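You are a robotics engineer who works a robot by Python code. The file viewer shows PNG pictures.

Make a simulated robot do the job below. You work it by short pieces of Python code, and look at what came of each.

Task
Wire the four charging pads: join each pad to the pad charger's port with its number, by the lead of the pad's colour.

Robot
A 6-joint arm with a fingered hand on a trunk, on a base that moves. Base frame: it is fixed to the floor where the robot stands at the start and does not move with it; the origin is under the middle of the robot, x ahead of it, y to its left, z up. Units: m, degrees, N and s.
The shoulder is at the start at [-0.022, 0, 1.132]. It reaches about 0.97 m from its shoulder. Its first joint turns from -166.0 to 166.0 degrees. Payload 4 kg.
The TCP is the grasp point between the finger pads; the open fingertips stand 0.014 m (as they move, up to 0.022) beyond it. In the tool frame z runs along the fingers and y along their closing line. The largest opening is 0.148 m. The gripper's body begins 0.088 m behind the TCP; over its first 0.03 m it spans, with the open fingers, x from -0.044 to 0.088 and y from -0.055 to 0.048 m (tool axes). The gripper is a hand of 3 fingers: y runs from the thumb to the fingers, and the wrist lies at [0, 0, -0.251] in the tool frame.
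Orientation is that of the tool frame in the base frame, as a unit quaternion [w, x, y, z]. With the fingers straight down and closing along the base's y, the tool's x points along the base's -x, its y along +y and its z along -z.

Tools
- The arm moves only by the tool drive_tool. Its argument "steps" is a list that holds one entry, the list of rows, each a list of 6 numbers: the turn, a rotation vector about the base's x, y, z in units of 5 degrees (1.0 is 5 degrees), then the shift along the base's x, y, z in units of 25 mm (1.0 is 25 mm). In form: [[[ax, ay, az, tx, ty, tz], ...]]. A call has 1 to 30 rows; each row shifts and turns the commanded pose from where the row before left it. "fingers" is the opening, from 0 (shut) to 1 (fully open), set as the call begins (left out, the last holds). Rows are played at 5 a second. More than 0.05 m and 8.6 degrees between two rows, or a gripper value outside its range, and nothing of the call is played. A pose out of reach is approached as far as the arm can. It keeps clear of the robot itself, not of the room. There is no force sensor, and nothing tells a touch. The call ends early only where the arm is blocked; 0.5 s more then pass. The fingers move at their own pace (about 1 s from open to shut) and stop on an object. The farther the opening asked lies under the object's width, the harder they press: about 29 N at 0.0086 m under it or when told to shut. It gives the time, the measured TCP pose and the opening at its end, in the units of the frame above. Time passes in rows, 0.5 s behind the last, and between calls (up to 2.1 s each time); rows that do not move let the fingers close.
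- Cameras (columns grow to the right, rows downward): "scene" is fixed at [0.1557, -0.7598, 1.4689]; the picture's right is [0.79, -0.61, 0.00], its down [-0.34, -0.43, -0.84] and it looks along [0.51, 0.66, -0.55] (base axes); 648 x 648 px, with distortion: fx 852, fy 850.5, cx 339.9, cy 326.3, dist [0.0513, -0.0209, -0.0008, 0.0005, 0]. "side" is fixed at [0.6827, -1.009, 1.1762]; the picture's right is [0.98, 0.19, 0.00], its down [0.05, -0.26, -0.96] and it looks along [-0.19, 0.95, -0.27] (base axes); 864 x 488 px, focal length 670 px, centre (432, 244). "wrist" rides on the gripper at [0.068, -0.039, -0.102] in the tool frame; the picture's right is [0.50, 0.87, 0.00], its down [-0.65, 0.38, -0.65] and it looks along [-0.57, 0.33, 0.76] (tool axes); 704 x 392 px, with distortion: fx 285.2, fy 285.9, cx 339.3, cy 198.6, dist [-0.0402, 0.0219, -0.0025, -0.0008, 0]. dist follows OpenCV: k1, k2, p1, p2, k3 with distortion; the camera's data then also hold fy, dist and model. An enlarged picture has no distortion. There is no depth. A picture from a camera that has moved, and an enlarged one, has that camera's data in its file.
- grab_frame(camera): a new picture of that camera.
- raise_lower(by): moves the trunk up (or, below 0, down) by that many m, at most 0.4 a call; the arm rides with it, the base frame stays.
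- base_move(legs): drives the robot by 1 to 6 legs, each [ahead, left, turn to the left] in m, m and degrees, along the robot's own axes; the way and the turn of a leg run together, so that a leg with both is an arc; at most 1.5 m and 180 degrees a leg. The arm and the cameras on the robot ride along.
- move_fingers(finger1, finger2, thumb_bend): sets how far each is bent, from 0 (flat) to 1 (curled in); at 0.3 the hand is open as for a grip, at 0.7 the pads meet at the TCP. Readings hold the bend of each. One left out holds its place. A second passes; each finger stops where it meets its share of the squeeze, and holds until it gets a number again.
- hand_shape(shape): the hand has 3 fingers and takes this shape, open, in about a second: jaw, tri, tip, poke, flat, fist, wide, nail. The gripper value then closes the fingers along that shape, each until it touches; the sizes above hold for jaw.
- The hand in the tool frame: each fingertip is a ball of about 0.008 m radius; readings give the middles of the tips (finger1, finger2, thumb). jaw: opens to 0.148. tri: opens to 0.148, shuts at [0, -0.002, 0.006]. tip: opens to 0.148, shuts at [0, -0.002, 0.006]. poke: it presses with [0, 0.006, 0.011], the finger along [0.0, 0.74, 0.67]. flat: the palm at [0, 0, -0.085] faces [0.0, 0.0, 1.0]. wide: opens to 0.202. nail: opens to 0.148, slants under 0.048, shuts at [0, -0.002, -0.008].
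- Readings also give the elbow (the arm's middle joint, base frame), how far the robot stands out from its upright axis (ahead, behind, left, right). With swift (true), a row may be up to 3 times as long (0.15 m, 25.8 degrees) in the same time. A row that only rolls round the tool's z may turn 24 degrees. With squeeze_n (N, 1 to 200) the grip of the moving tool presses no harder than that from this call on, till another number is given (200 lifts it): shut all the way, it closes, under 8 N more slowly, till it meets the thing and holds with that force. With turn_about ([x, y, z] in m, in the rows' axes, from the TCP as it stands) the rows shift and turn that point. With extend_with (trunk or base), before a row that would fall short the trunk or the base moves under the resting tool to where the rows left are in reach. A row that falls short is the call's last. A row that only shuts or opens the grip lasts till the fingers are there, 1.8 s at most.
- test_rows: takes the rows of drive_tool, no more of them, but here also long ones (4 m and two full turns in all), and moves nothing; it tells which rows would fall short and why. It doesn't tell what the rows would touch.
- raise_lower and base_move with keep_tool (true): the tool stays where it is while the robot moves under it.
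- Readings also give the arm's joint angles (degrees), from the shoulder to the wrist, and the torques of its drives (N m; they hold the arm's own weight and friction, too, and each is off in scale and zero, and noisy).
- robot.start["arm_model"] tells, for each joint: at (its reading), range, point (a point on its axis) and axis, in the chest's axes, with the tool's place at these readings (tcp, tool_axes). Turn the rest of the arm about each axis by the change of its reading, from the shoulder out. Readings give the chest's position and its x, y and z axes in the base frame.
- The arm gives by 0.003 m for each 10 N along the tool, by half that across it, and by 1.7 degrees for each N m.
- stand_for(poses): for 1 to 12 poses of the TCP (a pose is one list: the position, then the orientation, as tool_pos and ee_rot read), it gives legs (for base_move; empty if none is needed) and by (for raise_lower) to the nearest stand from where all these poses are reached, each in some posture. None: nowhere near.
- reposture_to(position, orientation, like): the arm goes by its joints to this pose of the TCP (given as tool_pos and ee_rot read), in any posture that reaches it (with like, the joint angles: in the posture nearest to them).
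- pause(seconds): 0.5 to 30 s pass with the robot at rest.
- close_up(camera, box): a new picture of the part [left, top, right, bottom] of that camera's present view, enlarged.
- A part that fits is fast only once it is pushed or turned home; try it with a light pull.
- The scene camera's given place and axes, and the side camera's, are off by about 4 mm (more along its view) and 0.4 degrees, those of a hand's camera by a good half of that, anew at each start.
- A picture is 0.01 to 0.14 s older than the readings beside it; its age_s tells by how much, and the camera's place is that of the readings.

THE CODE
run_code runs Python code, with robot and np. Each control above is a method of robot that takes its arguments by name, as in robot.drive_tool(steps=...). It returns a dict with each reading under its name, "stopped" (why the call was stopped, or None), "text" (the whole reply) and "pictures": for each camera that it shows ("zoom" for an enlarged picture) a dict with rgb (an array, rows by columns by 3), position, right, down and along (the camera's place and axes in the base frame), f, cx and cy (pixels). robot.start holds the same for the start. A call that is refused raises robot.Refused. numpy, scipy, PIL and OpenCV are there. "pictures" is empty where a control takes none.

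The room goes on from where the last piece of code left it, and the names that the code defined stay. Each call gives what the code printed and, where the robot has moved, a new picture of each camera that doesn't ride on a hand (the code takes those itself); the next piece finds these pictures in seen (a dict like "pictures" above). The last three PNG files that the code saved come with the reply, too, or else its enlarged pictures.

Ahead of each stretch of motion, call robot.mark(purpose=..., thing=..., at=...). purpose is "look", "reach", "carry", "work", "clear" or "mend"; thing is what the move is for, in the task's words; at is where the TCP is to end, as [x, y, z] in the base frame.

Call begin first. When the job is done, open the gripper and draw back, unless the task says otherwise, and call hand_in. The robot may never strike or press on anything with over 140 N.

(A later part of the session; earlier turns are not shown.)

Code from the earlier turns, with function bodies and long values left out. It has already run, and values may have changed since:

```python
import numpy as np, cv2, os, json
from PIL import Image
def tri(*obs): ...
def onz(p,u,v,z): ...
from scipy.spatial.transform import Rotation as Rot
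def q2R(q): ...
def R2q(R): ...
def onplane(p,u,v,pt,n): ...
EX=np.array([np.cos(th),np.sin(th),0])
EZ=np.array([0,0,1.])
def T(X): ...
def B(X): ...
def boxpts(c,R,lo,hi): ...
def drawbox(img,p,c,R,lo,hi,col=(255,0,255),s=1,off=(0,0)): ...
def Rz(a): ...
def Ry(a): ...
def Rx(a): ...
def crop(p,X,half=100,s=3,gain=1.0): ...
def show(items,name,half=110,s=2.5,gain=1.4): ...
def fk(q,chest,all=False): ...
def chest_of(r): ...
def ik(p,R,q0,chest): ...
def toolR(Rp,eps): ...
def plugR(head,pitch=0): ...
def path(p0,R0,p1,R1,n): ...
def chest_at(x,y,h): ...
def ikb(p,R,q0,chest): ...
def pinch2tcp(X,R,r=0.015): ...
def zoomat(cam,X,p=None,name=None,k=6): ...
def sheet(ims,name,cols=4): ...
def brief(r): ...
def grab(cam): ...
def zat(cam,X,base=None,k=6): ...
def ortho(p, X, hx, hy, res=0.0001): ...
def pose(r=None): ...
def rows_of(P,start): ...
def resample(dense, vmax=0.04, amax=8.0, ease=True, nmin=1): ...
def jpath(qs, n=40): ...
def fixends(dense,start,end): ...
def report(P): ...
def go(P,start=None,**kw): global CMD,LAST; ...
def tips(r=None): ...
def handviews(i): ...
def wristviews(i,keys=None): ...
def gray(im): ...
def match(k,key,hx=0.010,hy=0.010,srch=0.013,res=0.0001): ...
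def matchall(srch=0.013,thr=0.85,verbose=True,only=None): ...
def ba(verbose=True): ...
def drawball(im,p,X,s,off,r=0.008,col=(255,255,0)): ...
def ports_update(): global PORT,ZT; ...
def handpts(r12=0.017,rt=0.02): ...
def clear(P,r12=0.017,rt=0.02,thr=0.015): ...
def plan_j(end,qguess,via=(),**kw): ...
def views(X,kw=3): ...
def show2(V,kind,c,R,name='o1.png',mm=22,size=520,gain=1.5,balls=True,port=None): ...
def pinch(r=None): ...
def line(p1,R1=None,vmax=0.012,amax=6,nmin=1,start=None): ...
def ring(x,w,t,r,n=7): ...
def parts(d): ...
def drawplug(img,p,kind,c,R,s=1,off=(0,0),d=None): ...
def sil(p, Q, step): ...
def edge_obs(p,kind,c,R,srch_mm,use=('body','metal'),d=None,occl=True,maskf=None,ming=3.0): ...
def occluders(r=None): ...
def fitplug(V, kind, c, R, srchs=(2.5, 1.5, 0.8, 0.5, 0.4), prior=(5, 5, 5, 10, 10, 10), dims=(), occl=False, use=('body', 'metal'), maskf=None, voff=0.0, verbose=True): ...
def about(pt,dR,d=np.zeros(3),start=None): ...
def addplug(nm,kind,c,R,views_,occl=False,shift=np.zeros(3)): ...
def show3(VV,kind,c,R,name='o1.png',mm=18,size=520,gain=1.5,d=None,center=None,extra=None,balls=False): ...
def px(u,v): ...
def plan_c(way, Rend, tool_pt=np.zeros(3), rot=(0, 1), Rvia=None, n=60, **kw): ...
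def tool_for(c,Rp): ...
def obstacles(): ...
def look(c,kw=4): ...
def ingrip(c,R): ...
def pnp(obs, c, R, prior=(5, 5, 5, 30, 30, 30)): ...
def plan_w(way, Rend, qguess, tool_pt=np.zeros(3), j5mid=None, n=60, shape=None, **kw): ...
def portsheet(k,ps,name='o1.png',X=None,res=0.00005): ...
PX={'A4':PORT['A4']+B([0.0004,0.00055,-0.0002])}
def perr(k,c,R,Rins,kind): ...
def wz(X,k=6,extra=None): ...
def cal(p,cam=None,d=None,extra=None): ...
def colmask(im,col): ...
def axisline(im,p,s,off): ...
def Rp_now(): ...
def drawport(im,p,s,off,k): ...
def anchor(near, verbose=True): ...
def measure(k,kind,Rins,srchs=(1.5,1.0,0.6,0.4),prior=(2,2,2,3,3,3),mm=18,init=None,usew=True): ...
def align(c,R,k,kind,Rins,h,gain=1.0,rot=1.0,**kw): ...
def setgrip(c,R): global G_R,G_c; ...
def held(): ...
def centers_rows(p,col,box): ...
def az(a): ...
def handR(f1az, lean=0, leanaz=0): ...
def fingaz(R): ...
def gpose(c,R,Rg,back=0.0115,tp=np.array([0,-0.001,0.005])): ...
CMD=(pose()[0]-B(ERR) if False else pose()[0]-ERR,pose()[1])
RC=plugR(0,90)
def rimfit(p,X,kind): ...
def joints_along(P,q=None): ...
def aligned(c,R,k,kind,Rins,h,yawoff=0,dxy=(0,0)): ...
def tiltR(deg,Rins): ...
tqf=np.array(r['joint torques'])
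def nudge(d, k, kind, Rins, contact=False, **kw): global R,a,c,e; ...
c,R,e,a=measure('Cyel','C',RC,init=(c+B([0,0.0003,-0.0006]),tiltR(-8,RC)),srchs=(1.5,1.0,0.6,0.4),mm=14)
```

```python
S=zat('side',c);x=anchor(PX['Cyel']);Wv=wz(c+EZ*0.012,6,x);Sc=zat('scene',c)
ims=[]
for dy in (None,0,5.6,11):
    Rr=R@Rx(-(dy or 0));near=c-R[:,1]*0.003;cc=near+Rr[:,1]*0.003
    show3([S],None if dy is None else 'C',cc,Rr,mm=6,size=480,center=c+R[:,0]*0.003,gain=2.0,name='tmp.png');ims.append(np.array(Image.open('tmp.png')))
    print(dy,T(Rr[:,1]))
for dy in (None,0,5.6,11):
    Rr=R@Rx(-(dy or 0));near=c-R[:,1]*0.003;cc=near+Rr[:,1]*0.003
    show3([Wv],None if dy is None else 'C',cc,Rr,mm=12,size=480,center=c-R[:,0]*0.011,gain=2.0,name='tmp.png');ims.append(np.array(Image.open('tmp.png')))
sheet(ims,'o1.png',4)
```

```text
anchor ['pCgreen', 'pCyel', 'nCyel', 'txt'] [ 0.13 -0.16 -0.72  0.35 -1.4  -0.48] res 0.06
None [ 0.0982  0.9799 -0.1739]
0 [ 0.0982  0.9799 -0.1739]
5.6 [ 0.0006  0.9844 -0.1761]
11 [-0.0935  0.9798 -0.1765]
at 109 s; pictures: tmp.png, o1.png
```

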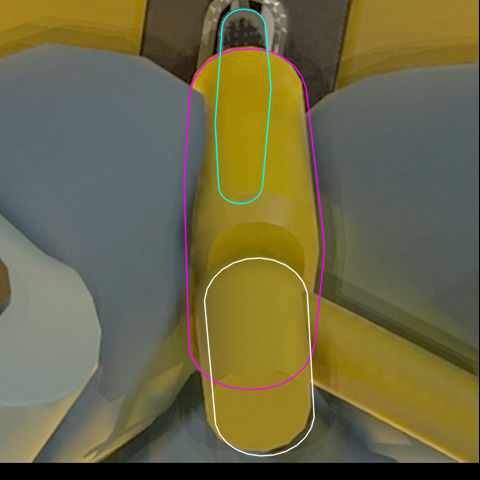

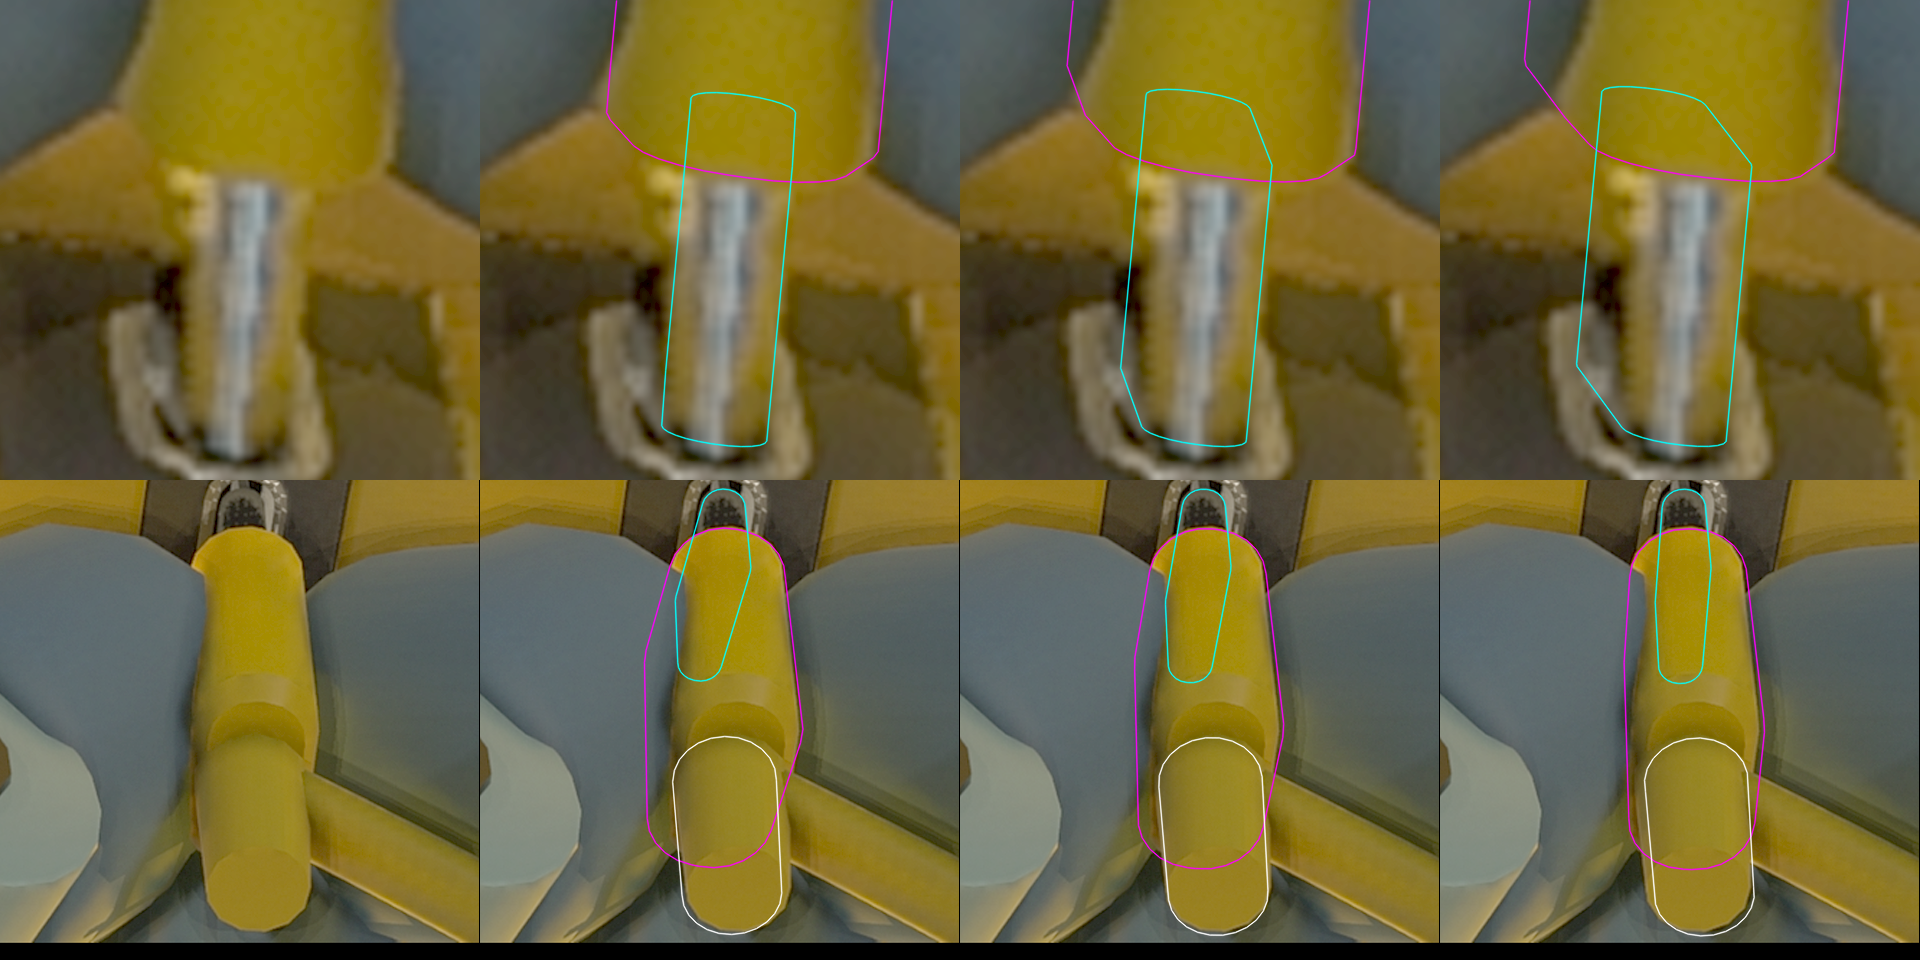

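```python
ERR=B([-0.0022,-0.0003,0.0016])
tip=c+R[:,0]*0.007-B([0.0005,0,0])-ERR
def rotT(ax,deg): return Rot.from_rotvec(np.array(ax)*np.radians(deg)).as_matrix()
P=[about(tip,rotT(EX,tl)@Rz(yw),B(np.array(d)/1000)) for yw,tl,d in ((-2.8,0,(0.15,-0.2,0)),(-5.5,1,(0.3,-0.4,-0.2)),(-5.5,3.5,(0.3,-0.6,-0.6)),(-5.5,6,(0.3,-0.7,-1.0)),(-5.5,8,(0.3,-0.7,-1.4)))]
print(joints_along(P)[:,5].round(1))
r=go(P);print(np.array(r['joint torques'])-tqf)
c0=PX['Cyel']+EZ*0.005;V=[zat('scene',c0),zat('side',c0),wz(c0+EZ*0.006,4,anchor(PX['Cyel']))]
show3(V,'C',c0,RC,mm=14,center=c0,gain=1.9,extra=lambda im,p,s,off:drawport(im,p,s,off,'Cyel'))
show3(V,None,c0,RC,mm=10,center=PX['Cyel']+EZ*0.003,gain=1.9,name='o2.png')
```

```text
[-167.5 -166.  -168.6 -171.  -172.8]
t 110.8 T [ 0.9159 -0.0856  0.8387] err mm [-2.9  0.6  3. ] deg [-0.11  0.17 -0.62] w 0.0044 [0.7, 0.73, 0.7] [[0.0059, 0.0076, 0.004], [-0.0016, 0.001, 0.0024], [-0.0002, -0.0068, 0.004]] [28.7, 49.1, 0.0, 55.9, -1.7, 64.6, -172.2]
[-0.32  1.69 -0.21  0.    0.48 -0.26  0.01]
anchor ['pCgreen', 'nCyel'] [ 0.52 -0.29 -0.02 -0.36 -0.57 -0.25] res 0.01
at 111 s; pictures: scene, side, o1.png, o2.png
```

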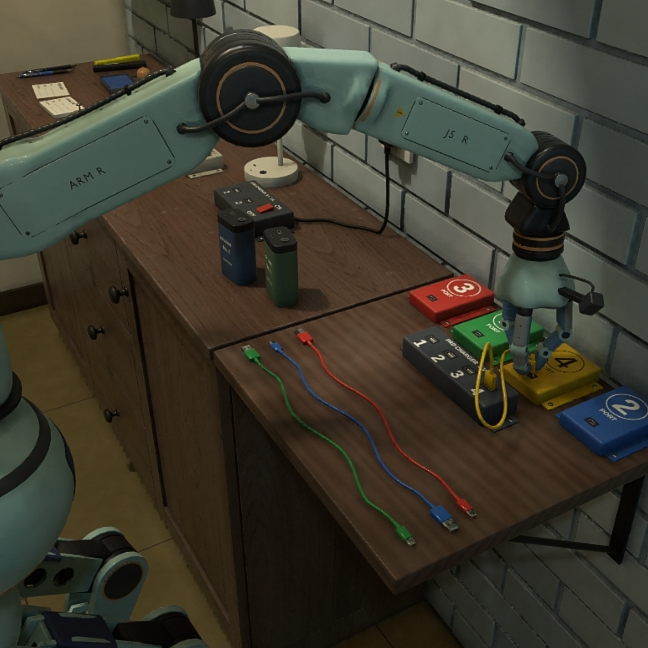

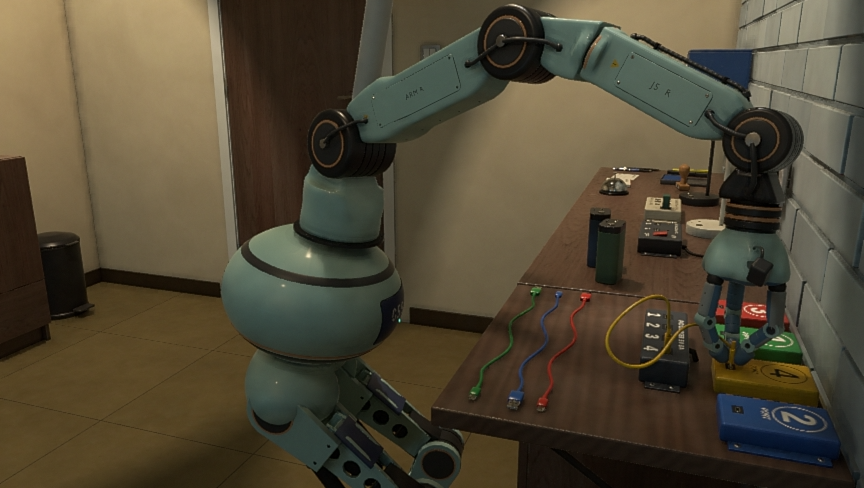

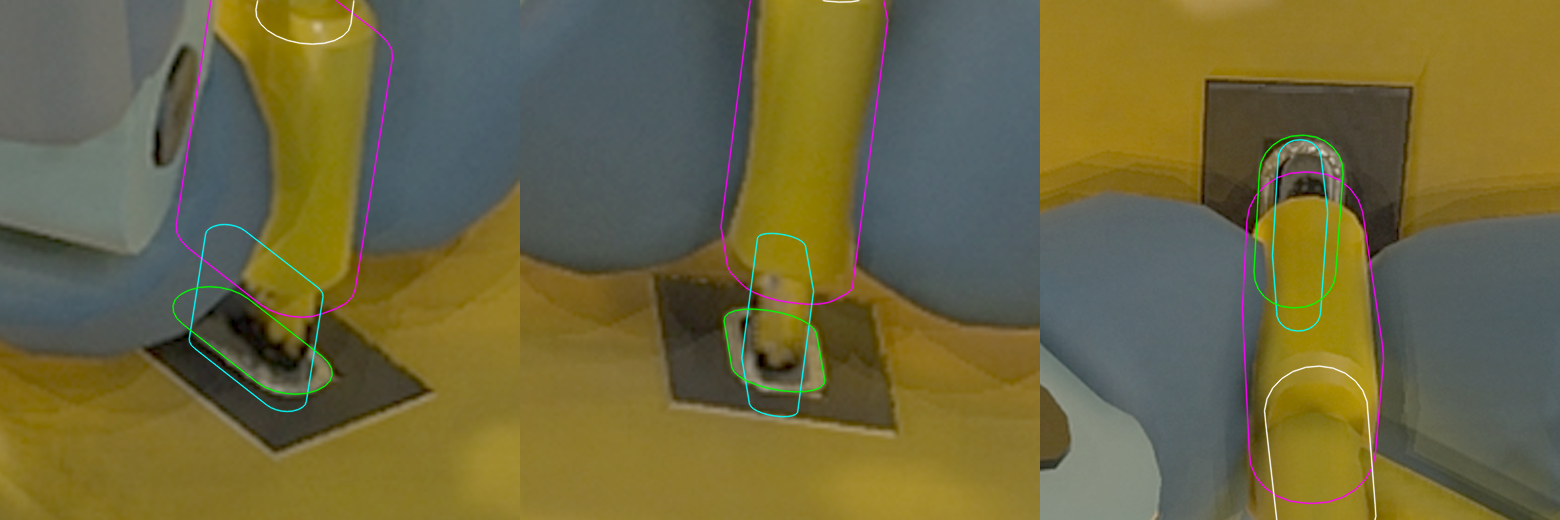

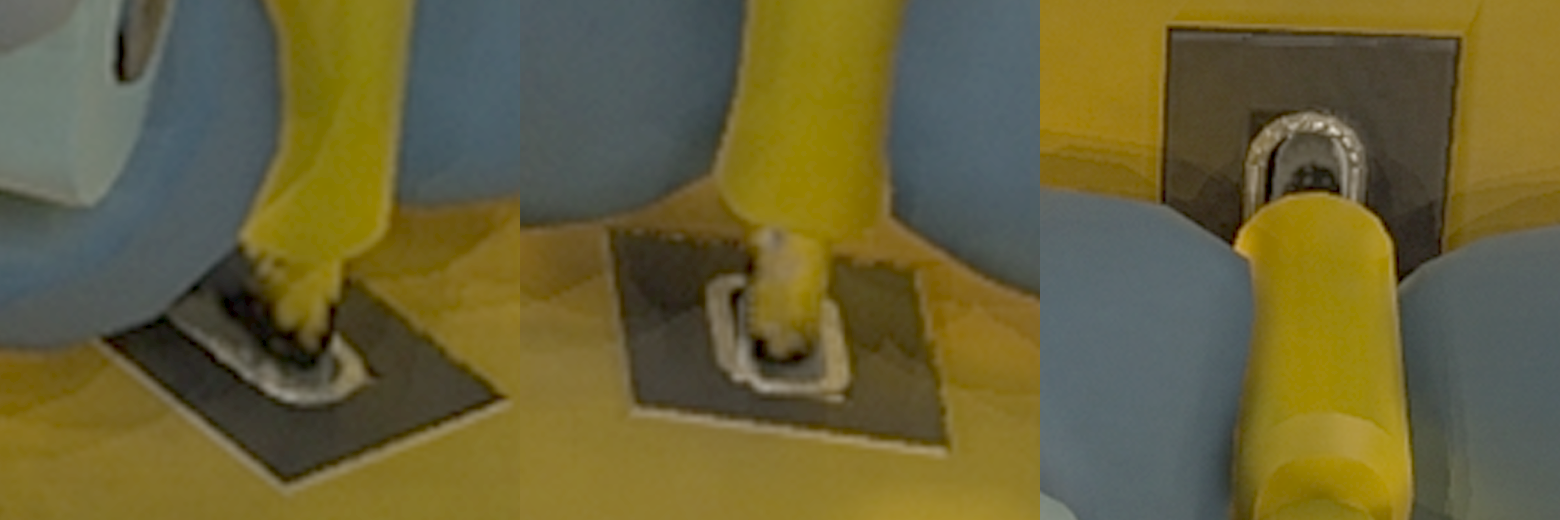

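```python
_edge_obs0=globals().get('_edge_obs0',edge_obs)
def isfinger(rgb):
    r,g,b=rgb;return b>r*1.08 and b<r*2.3 and b>=g*0.97
def edge_obs(p,kind,c,R,srch_mm,use=('body','metal'),d=None,occl=True,maskf=None,ming=3.0):
    O=_edge_obs0(p,kind,c,R,srch_mm,use,d,occl,maskf,ming);im=p.get('raw',p)['rgb'];out=[]
    view=p['position']-c;view/=np.linalg.norm(view);graz=abs(view@R[:,2])<0.35
    for o in O:
        if o[1]=='body' and graz and STRICT[0]:
            u,v=np.round(o[6]+o[5]*o[7]*0.6).astype(int)
            if 0<=v<im.shape[0] and 0<=u<im.shape[1] and isfinger(im[max(v-1,0):v+2,max(u-1,0):u+2].reshape(-1,3).mean(0)): continue
        out.append(o)
    return out
STRICT=[True]
def measure(k,kind,Rins,srchs=(1.5,1.0,0.6,0.4),prior=(2,2,2,0.6,3,3),mm=18,init=None,usew=True,use=('body','metal','sr')):
    c,R=init or held();x=anchor(PX[k],verbose=False)
    V=[zat('scene',c),zat('side',c),wz(c-R[:,0]*0.008,4,x)]
    c1,R1,d,VV=fitplug(V if usew else V[:2],kind,c,R,occl=occluders(),srchs=srchs,prior=prior,use=use,maskf=lambda X:X[2]>PX[k][2]+0.0008);ingrip(c1,R1);e,a=perr(k,c1,R1,Rins,kind)
    show3(V,kind,c1,R1,mm=mm,center=c1-R1[:,0]*0.006,gain=1.9,extra=lambda im,p,s,off:drawport(im,p,s,off,k))
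    show3(V,None,c1,R1,mm=10,center=PX[k]+EZ*0.003,gain=1.9,name='o2.png')
    return c1,R1,e,a
c,R,e,a=measure('Cyel','C',RC,init=(PX['Cyel']+B([0.0002,0.0008,0.0063]),RC),prior=(2,2,2,3,3,3),mm=20)
```

```text
fit [ 0.9152 -0.0939  0.8281] fwd [-0.012 -0.063 -0.998] left [ 0.118  0.991 -0.064] n [98, 96, 75] sd [0.03 0.03 0.02 0.4  0.07 0.13] {} voff [0. 0. 0. 0.]
balls in plug frame (fwd,left,up) mm [[-7.3, 4.5, -9.6], [-8.6, 9.3, -0.8], [-7.2, 5.2, 6.0]] tool z in plug [ 0.999 -0.053 -0.006] tool x [-0.052 -0.936 -0.349]
tip minus port mm [ 0.17  0.18 -0.93] turn off deg [-3.6  0.5 -6.8]
at 111 s; pictures: o1.png, o2.png
```

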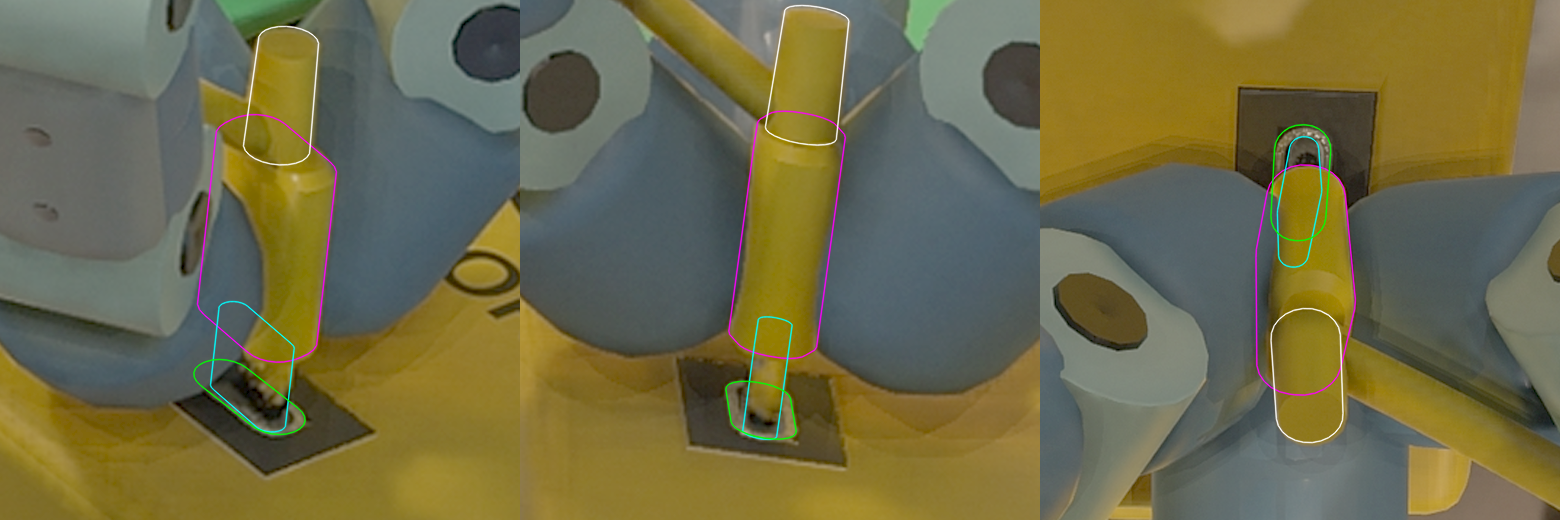

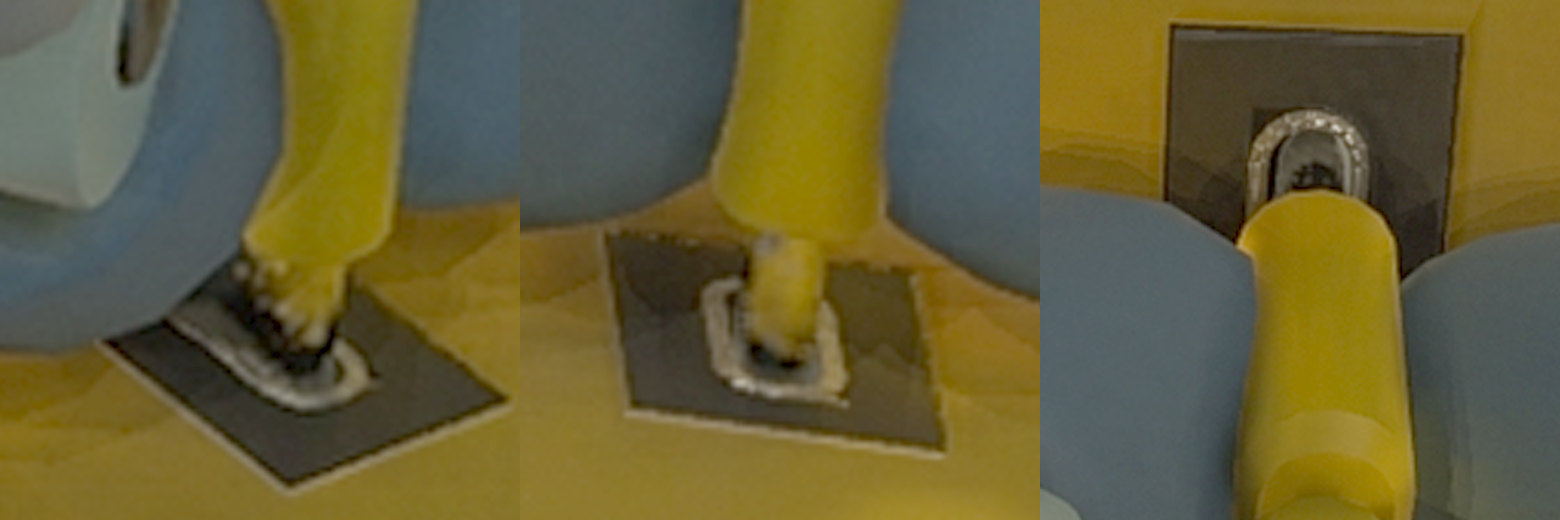

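```python
p,Rt=CMD;tip=c+R[:,0]*0.007-ERR
P=[about(tip,Rz(-0.5),B(np.array(d)/1000)) for d in ((-0.1,-0.5,-1.3),(-0.1,-0.8,-3.0))]
r=go(P);print(np.array(r['joint torques'])-tqf)
c,R,e,a=measure('Cyel','C',RC,init=(c+B([0,-0.0003,-0.0012]),RC),srchs=(2,1.5,1,0.6,0.4),mm=20)
```

```text
t 111.4 T [ 0.9158 -0.0871  0.839 ] err mm [-3.  -0.1  6.3] deg [-0.11  0.17 -0.12] w 0.0045 [0.71, 0.73, 0.7] [[0.0059, 0.0076, 0.004], [-0.0016, 0.001, 0.0024], [-0.0002, -0.0068, 0.004]] [28.8, 49.3, 0.0, 55.8, -1.7, 64.6, -172.2]
[ 0.92  3.92  0.01  0.91  0.17 -0.37 -0.09]
fit [ 0.9151 -0.0939  0.8275] fwd [-0.024 -0.021 -0.999] left [ 0.031  0.999 -0.022] n [94, 82, 75] sd [0.03 0.04 0.03 0.43 0.08 0.12] {} voff [0. 0. 0. 0.]
balls in plug frame (fwd,left,up) mm [[-7.8, 4.2, -9.2], [-9.0, 8.2, 0.0], [-7.9, 3.5, 6.4]] tool z in plug [ 0.996 -0.094  0.003] tool x [-0.084 -0.898 -0.431]
tip minus port mm [-0.06  0.43 -1.48] turn off deg [-1.2  1.4 -1.8]
at 112 s; pictures: scene, side, o1.png, o2.png
```

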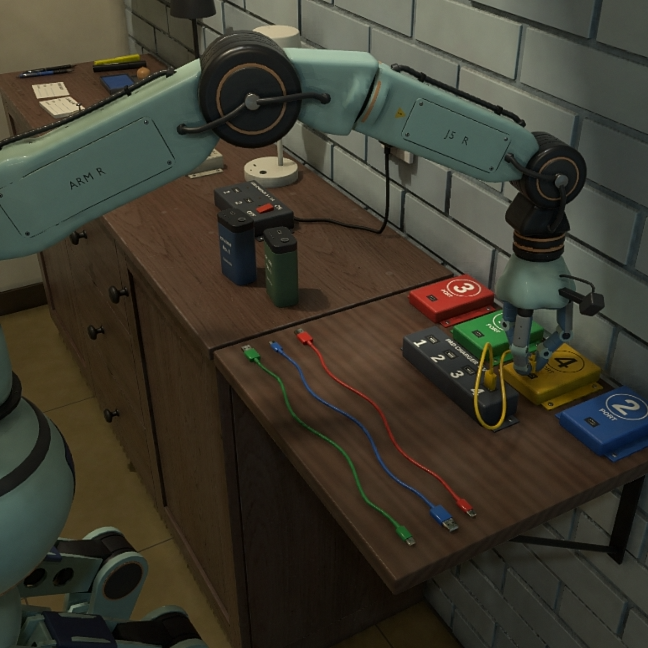

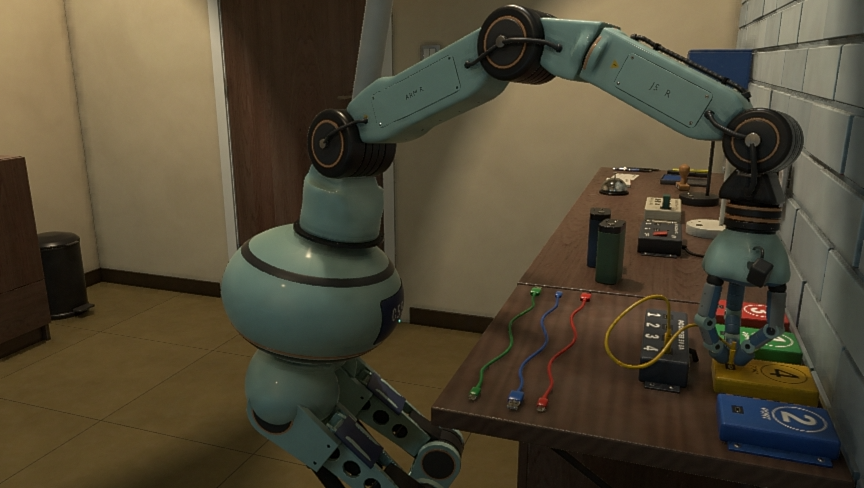

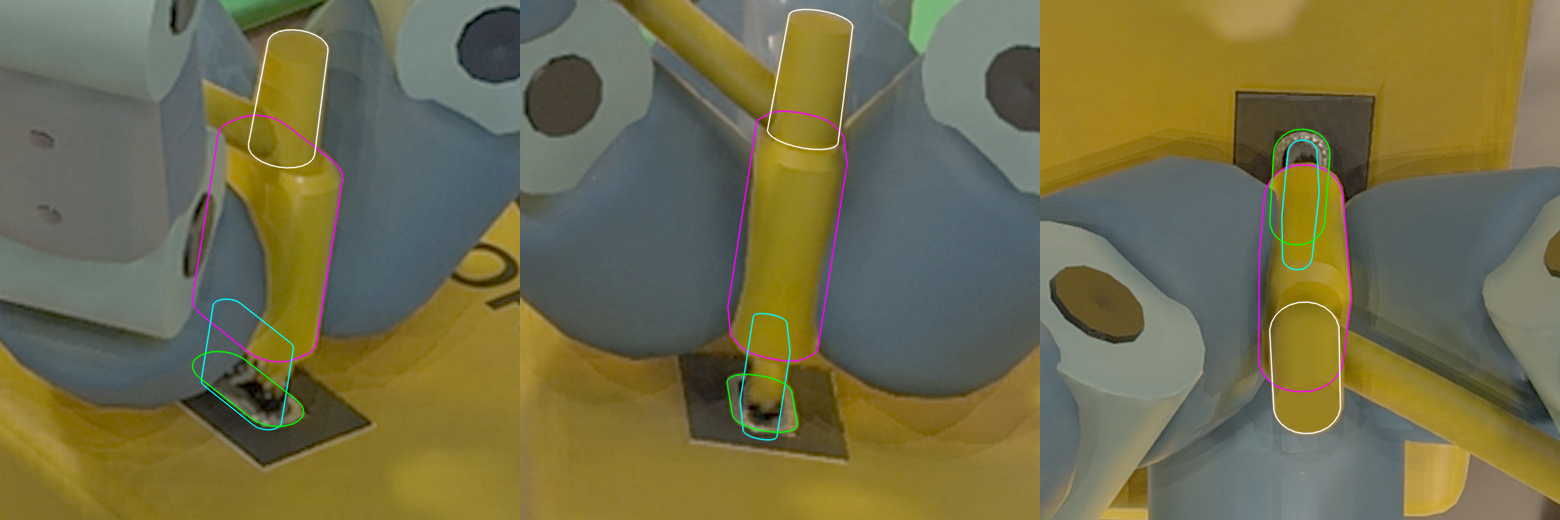

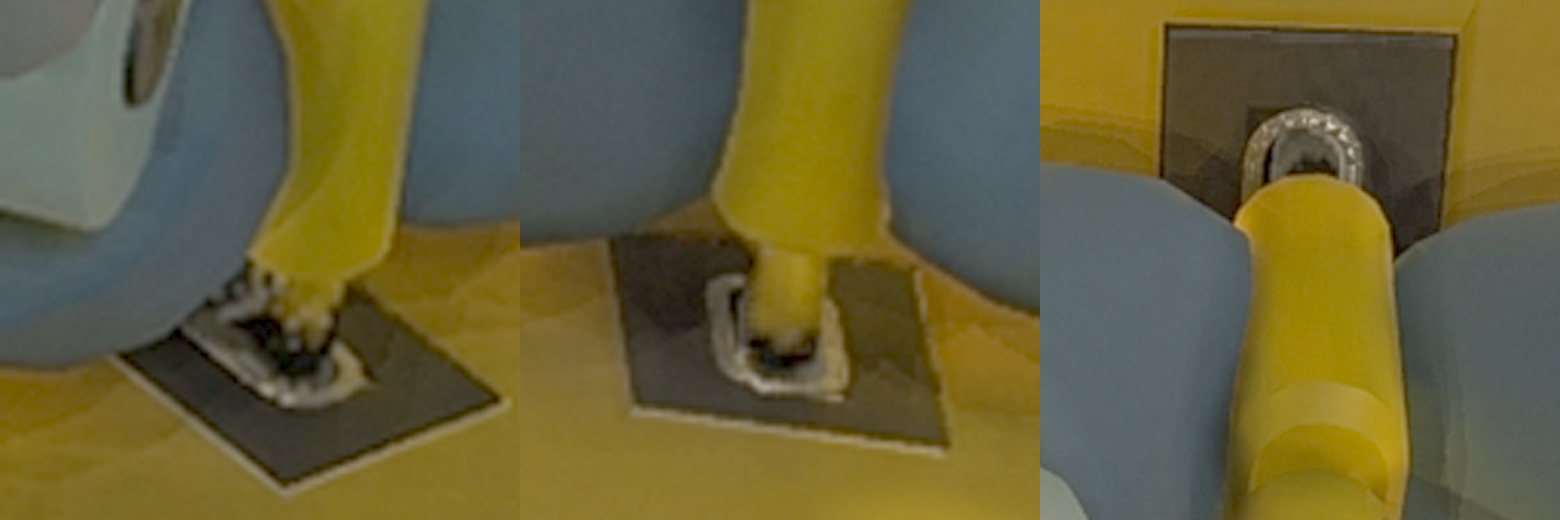

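```python
p,Rt=CMD
r=go([(p+B(np.array(d)/1000),Rt) for d in ((-0.15,-0.2,-1.7),(-0.3,-0.4,-3.5))]);print(np.array(r['joint torques'])-tqf)
c,R,e,a=measure('Cyel','C',RC,init=(c+B([0,-0.0003,-0.0015]),RC),srchs=(2,1.5,1,0.6,0.4),mm=20)
```

```text
t 112.2 T [ 0.916  -0.0879  0.8366] err mm [-2.4 -0.5  7.4] deg [-0.05  0.08 -0.11] w 0.0048 [0.71, 0.73, 0.7] [[0.0051, 0.0074, 0.003], [-0.0016, 0.001, 0.0024], [-0.0002, -0.0068, 0.004]] [28.8, 49.4, 0.0, 55.8, -1.7, 64.3, -172.3]
[ 1.67  5.43 -0.37  2.37 -0.14 -0.35 -0.02]
fit [ 0.915  -0.0942  0.8263] fwd [-0.026 -0.019 -0.999] left [ 0.024  1.    -0.02 ] n [94, 73, 74] sd [0.03 0.04 0.04 0.49 0.1  0.11] {} voff [0. 0. 0. 0.]
balls in plug frame (fwd,left,up) mm [[-7.5, 4.5, -8.3], [-7.8, 7.8, 0.4], [-6.7, 3.0, 6.8]] tool z in plug [ 0.996 -0.094  0.006] tool x [-0.082 -0.896 -0.437]
tip minus port mm [-0.19  0.16 -2.69] turn off deg [-1.1  1.5 -1.4]
at 112 s; pictures: scene, side, o1.png, o2.png
```

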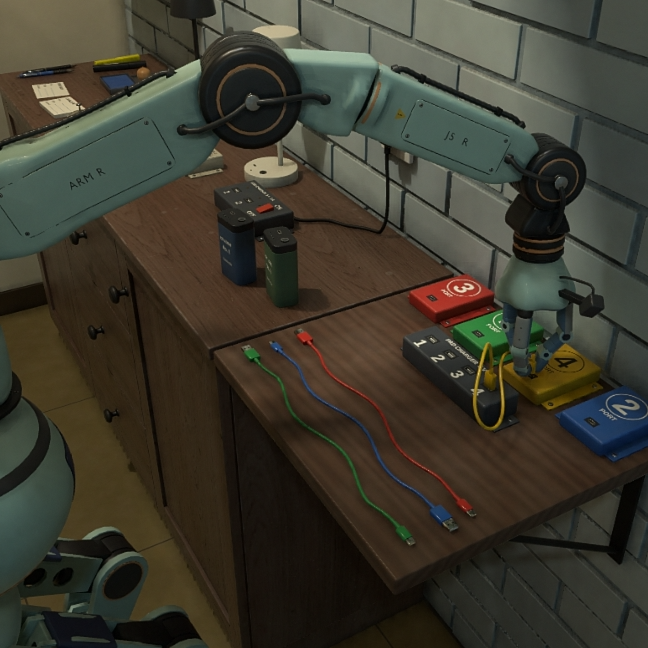

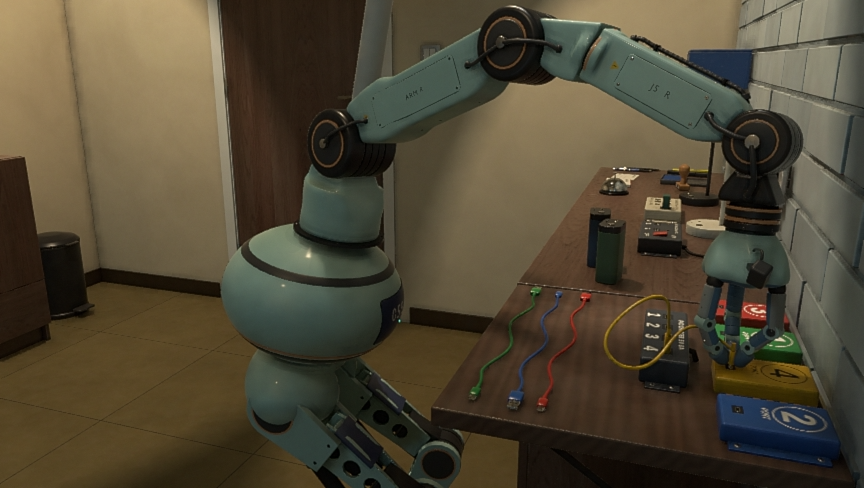

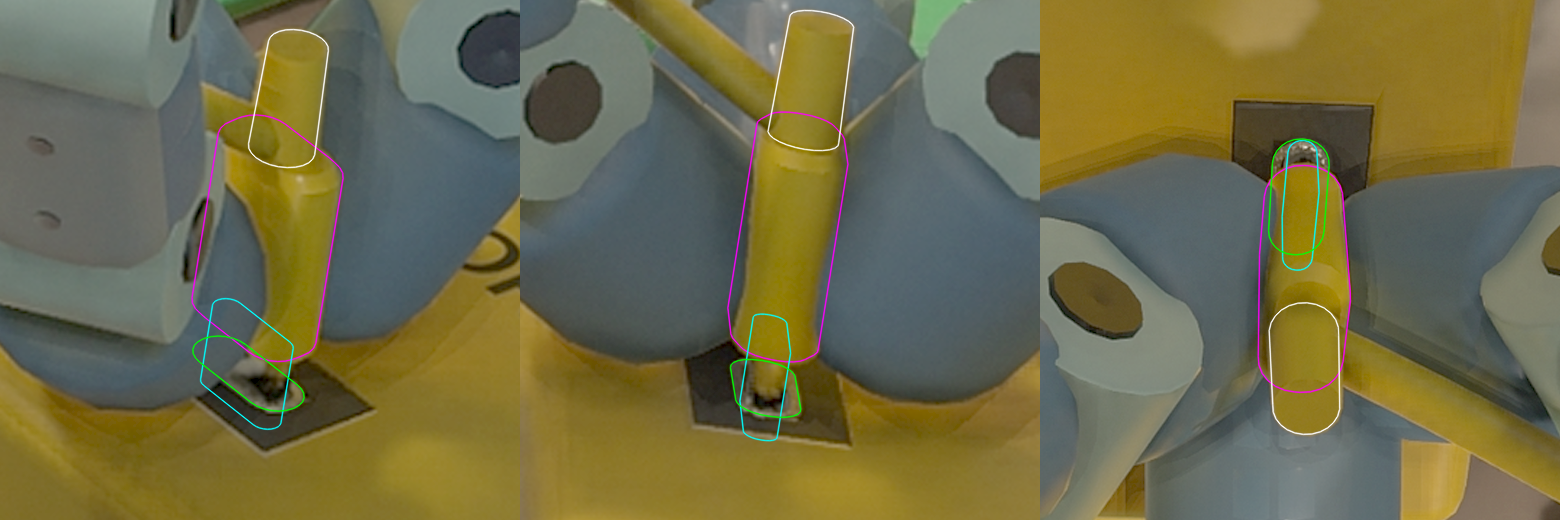

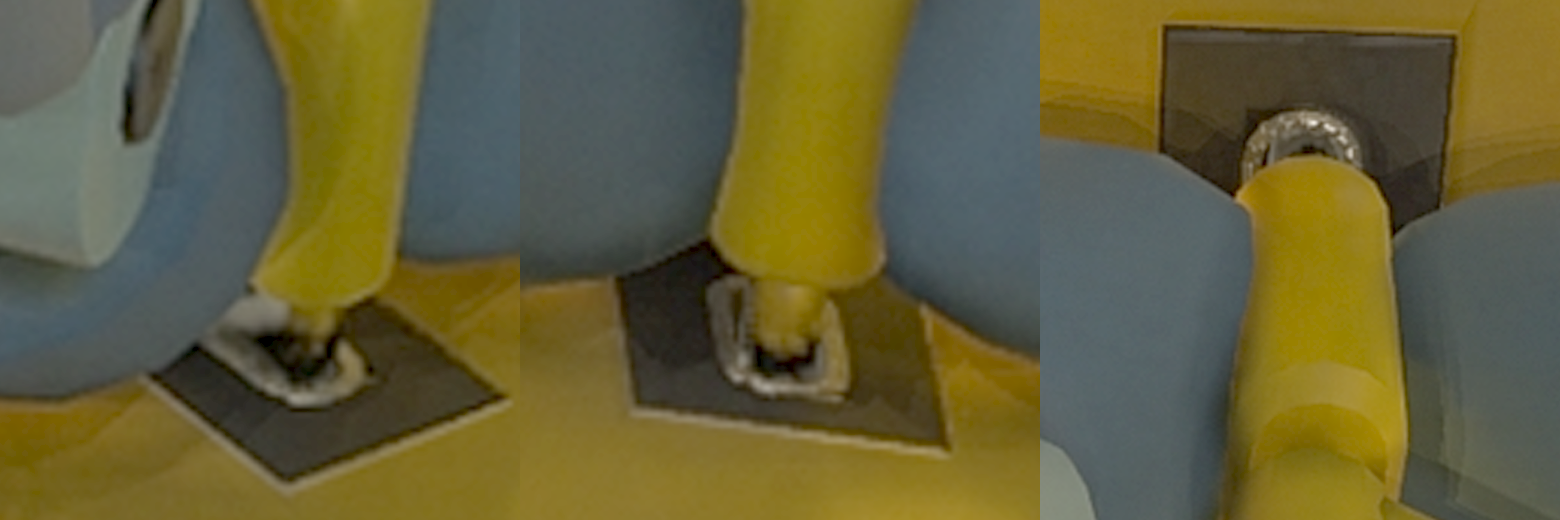

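```python
p,Rt=CMD
robot.mark(purpose='work',thing='yellow lead: push small plug home',at=list(map(float,p-EZ*0.0055)))
r=go([(p+B(np.array(d)/1000),Rt) for d in ((0,0,-1.8),(0,0,-3.7),(0,0,-5.5))]);print(np.array(r['joint torques'])-tqf)
c,R,e,a=measure('Cyel','C',RC,init=(PX['Cyel']+EZ*0.001,RC),srchs=(2,1.5,1,0.6,0.4),mm=20)
```

```text
t 112.8 T [ 0.9177 -0.0872  0.8352] err mm [-0.7  0.2 11.5] deg [-0.14  0.01 -0.11] w 0.0051 [0.71, 0.73, 0.7] [[0.0053, 0.0073, 0.0029], [-0.0016, 0.001, 0.0024], [-0.0001, -0.0049, 0.0037]] [28.8, 49.5, 0.0, 55.8, -1.7, 64.0, -172.2]
[ 1.01 11.58 -0.19  5.21 -0.02 -0.36  0.02]
fit [ 0.9149 -0.0941  0.8259] fwd [-0.042 -0.041 -0.998] left [ 0.017  0.999 -0.042] n [92, 74, 70] sd [0.03 0.04 0.04 0.52 0.11 0.13] {} voff [0. 0. 0. 0.]
balls in plug frame (fwd,left,up) mm [[-6.7, 4.8, -6.5], [-7.1, 8.3, 2.2], [-6.3, 4.2, 6.8]] tool z in plug [ 0.997 -0.074  0.023] tool x [-0.056 -0.894 -0.444]
tip minus port mm [-0.39  0.04 -3.1 ] turn off deg [-2.4  2.4 -1. ]
at 113 s; pictures: scene, side, o1.png, o2.png
```

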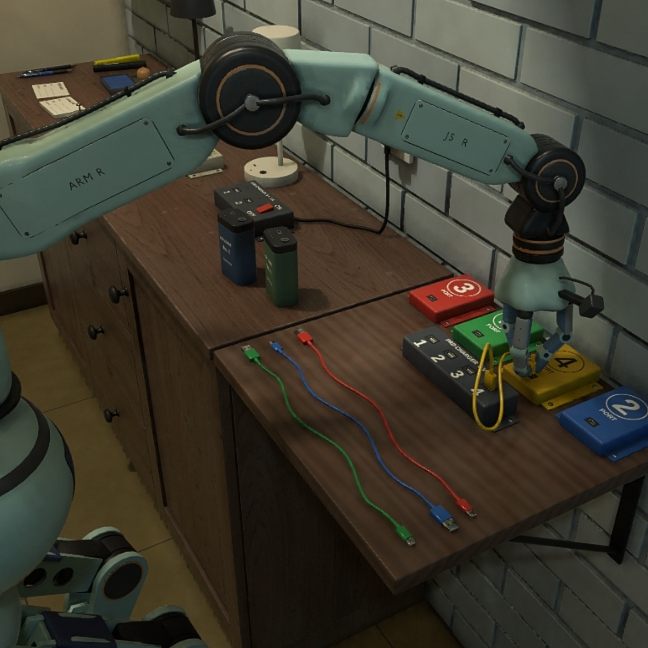

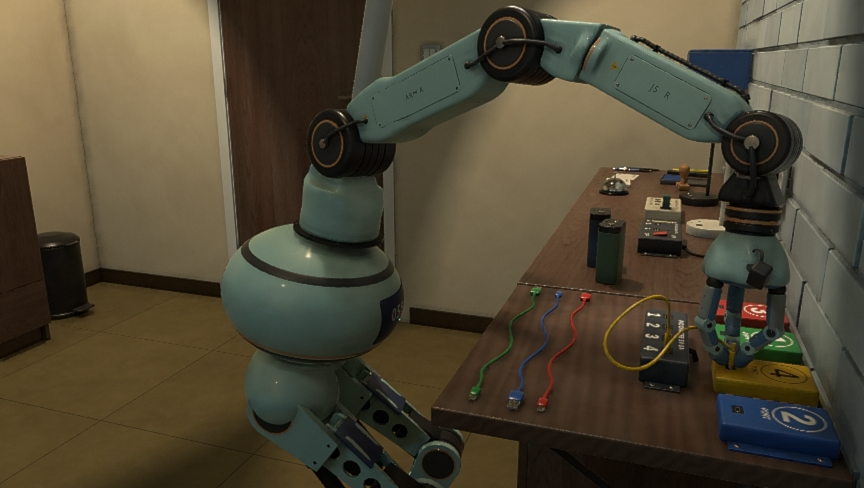

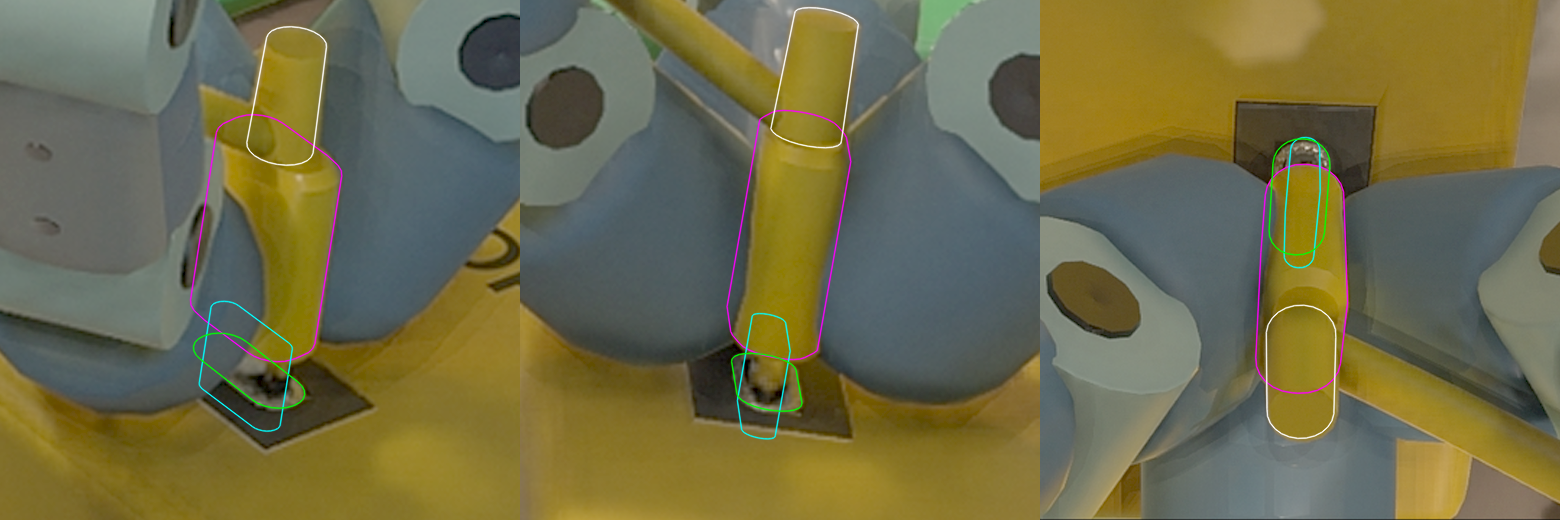

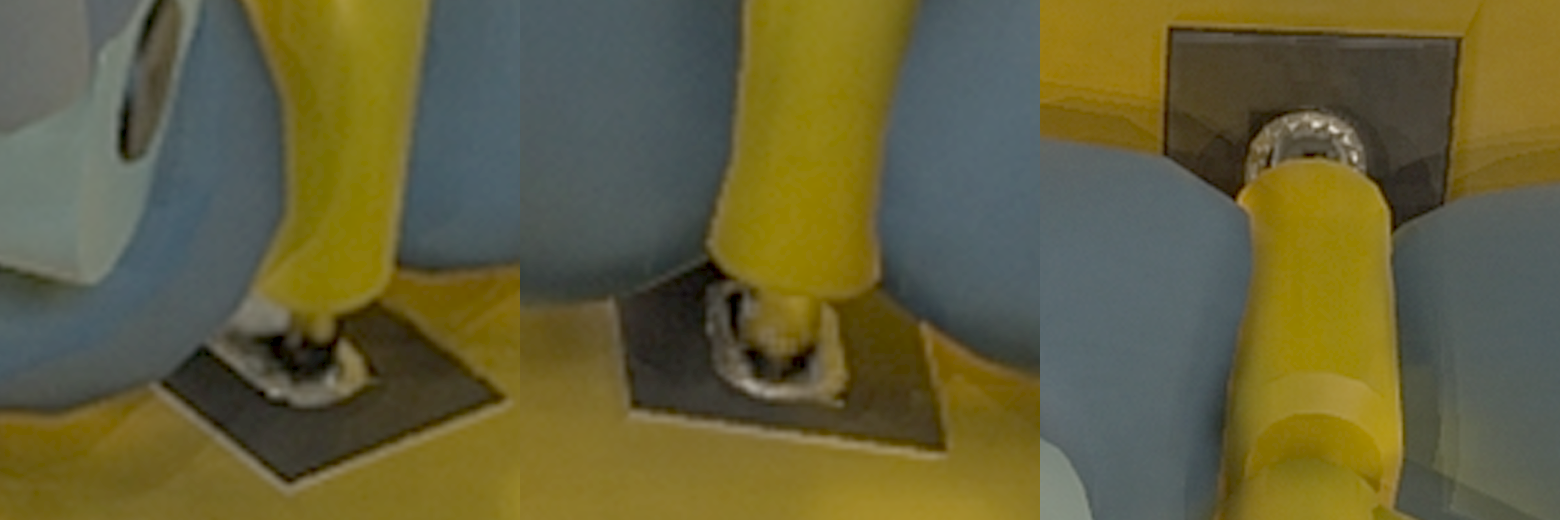

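```python
p,Rt=CMD
robot.mark(purpose='mend',thing='yellow lead: grip the small plug higher',at=list(map(float,p+EZ*0.0165)))
r=go([(p+B([-0.0002,-0.0002,0.0045]),Rt),(p+B([-0.0004,-0.0003,0.0085]),Rt)]);print(np.array(r['joint torques'])-tqf)
r=go([(p+B([-0.0004,-0.0003,0.0095]),Rt),(p+B([-0.0004,-0.0003,0.0135]),Rt),(p+B([-0.0004,-0.0003,0.0168]),Rt)],fingers=0.12);print(np.array(r['joint torques'])-tqf)
STRICT[0]=False
c,R,e,a=measure('Cyel','C',RC,init=(PX['Cyel']+EZ*0.004,RC),srchs=(1.5,1,0.6,0.4),mm=20);STRICT[0]=True
```

```text
t 113.5 T [ 0.9156 -0.087   0.8366] err mm [-2.5  0.7  4.4] deg [-0.01  0.24 -0.17] w 0.0049 [0.71, 0.73, 0.7] [[0.0053, 0.0073, 0.0029], [-0.0016, 0.001, 0.0024], [-0.0001, -0.0049, 0.0037]] [28.9, 49.4, 0.0, 55.9, -1.6, 64.4, -172.4]
[ 1.74  2.71  0.14  0.55 -0.21 -0.22 -0.05]
t 114.6 T [ 0.9149 -0.0874  0.84  ] err mm [-3.1  0.3 -0.5] deg [ 0.01  0.4  -0.03] w 0.0189 [0.65, 0.65, 0.65] [[0.0157, 0.009, 0.0062], [-0.0151, 0.0088, 0.0058], [-0.0001, -0.0185, 0.0064]] [28.9, 48.9, 0.0, 55.9, -1.6, 65.0, -172.5]
[-0.31 -1.07 -0.13 -1.67  0.3  -0.53  0.01]
fit [ 0.915  -0.0944  0.826 ] fwd [-0.015  0.011 -1.   ] left [0.037 0.999 0.011] n [84, 134, 102] sd [0.03 0.04 0.02 0.26 0.07 0.12] {} voff [0. 0. 0. 0.]
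balls in plug frame (fwd,left,up) mm [[-9.2, -4.0, -15.4], [-6.0, 23.6, -2.2], [-8.4, -1.4, 16.2]] tool z in plug [ 0.992 -0.124 -0.008] tool x [-0.116 -0.899 -0.423]
tip minus port mm [-0.08  0.18 -3.02] turn off deg [ 0.6  0.9 -2.1]
at 115 s; pictures: scene, side, o1.png, o2.png
```

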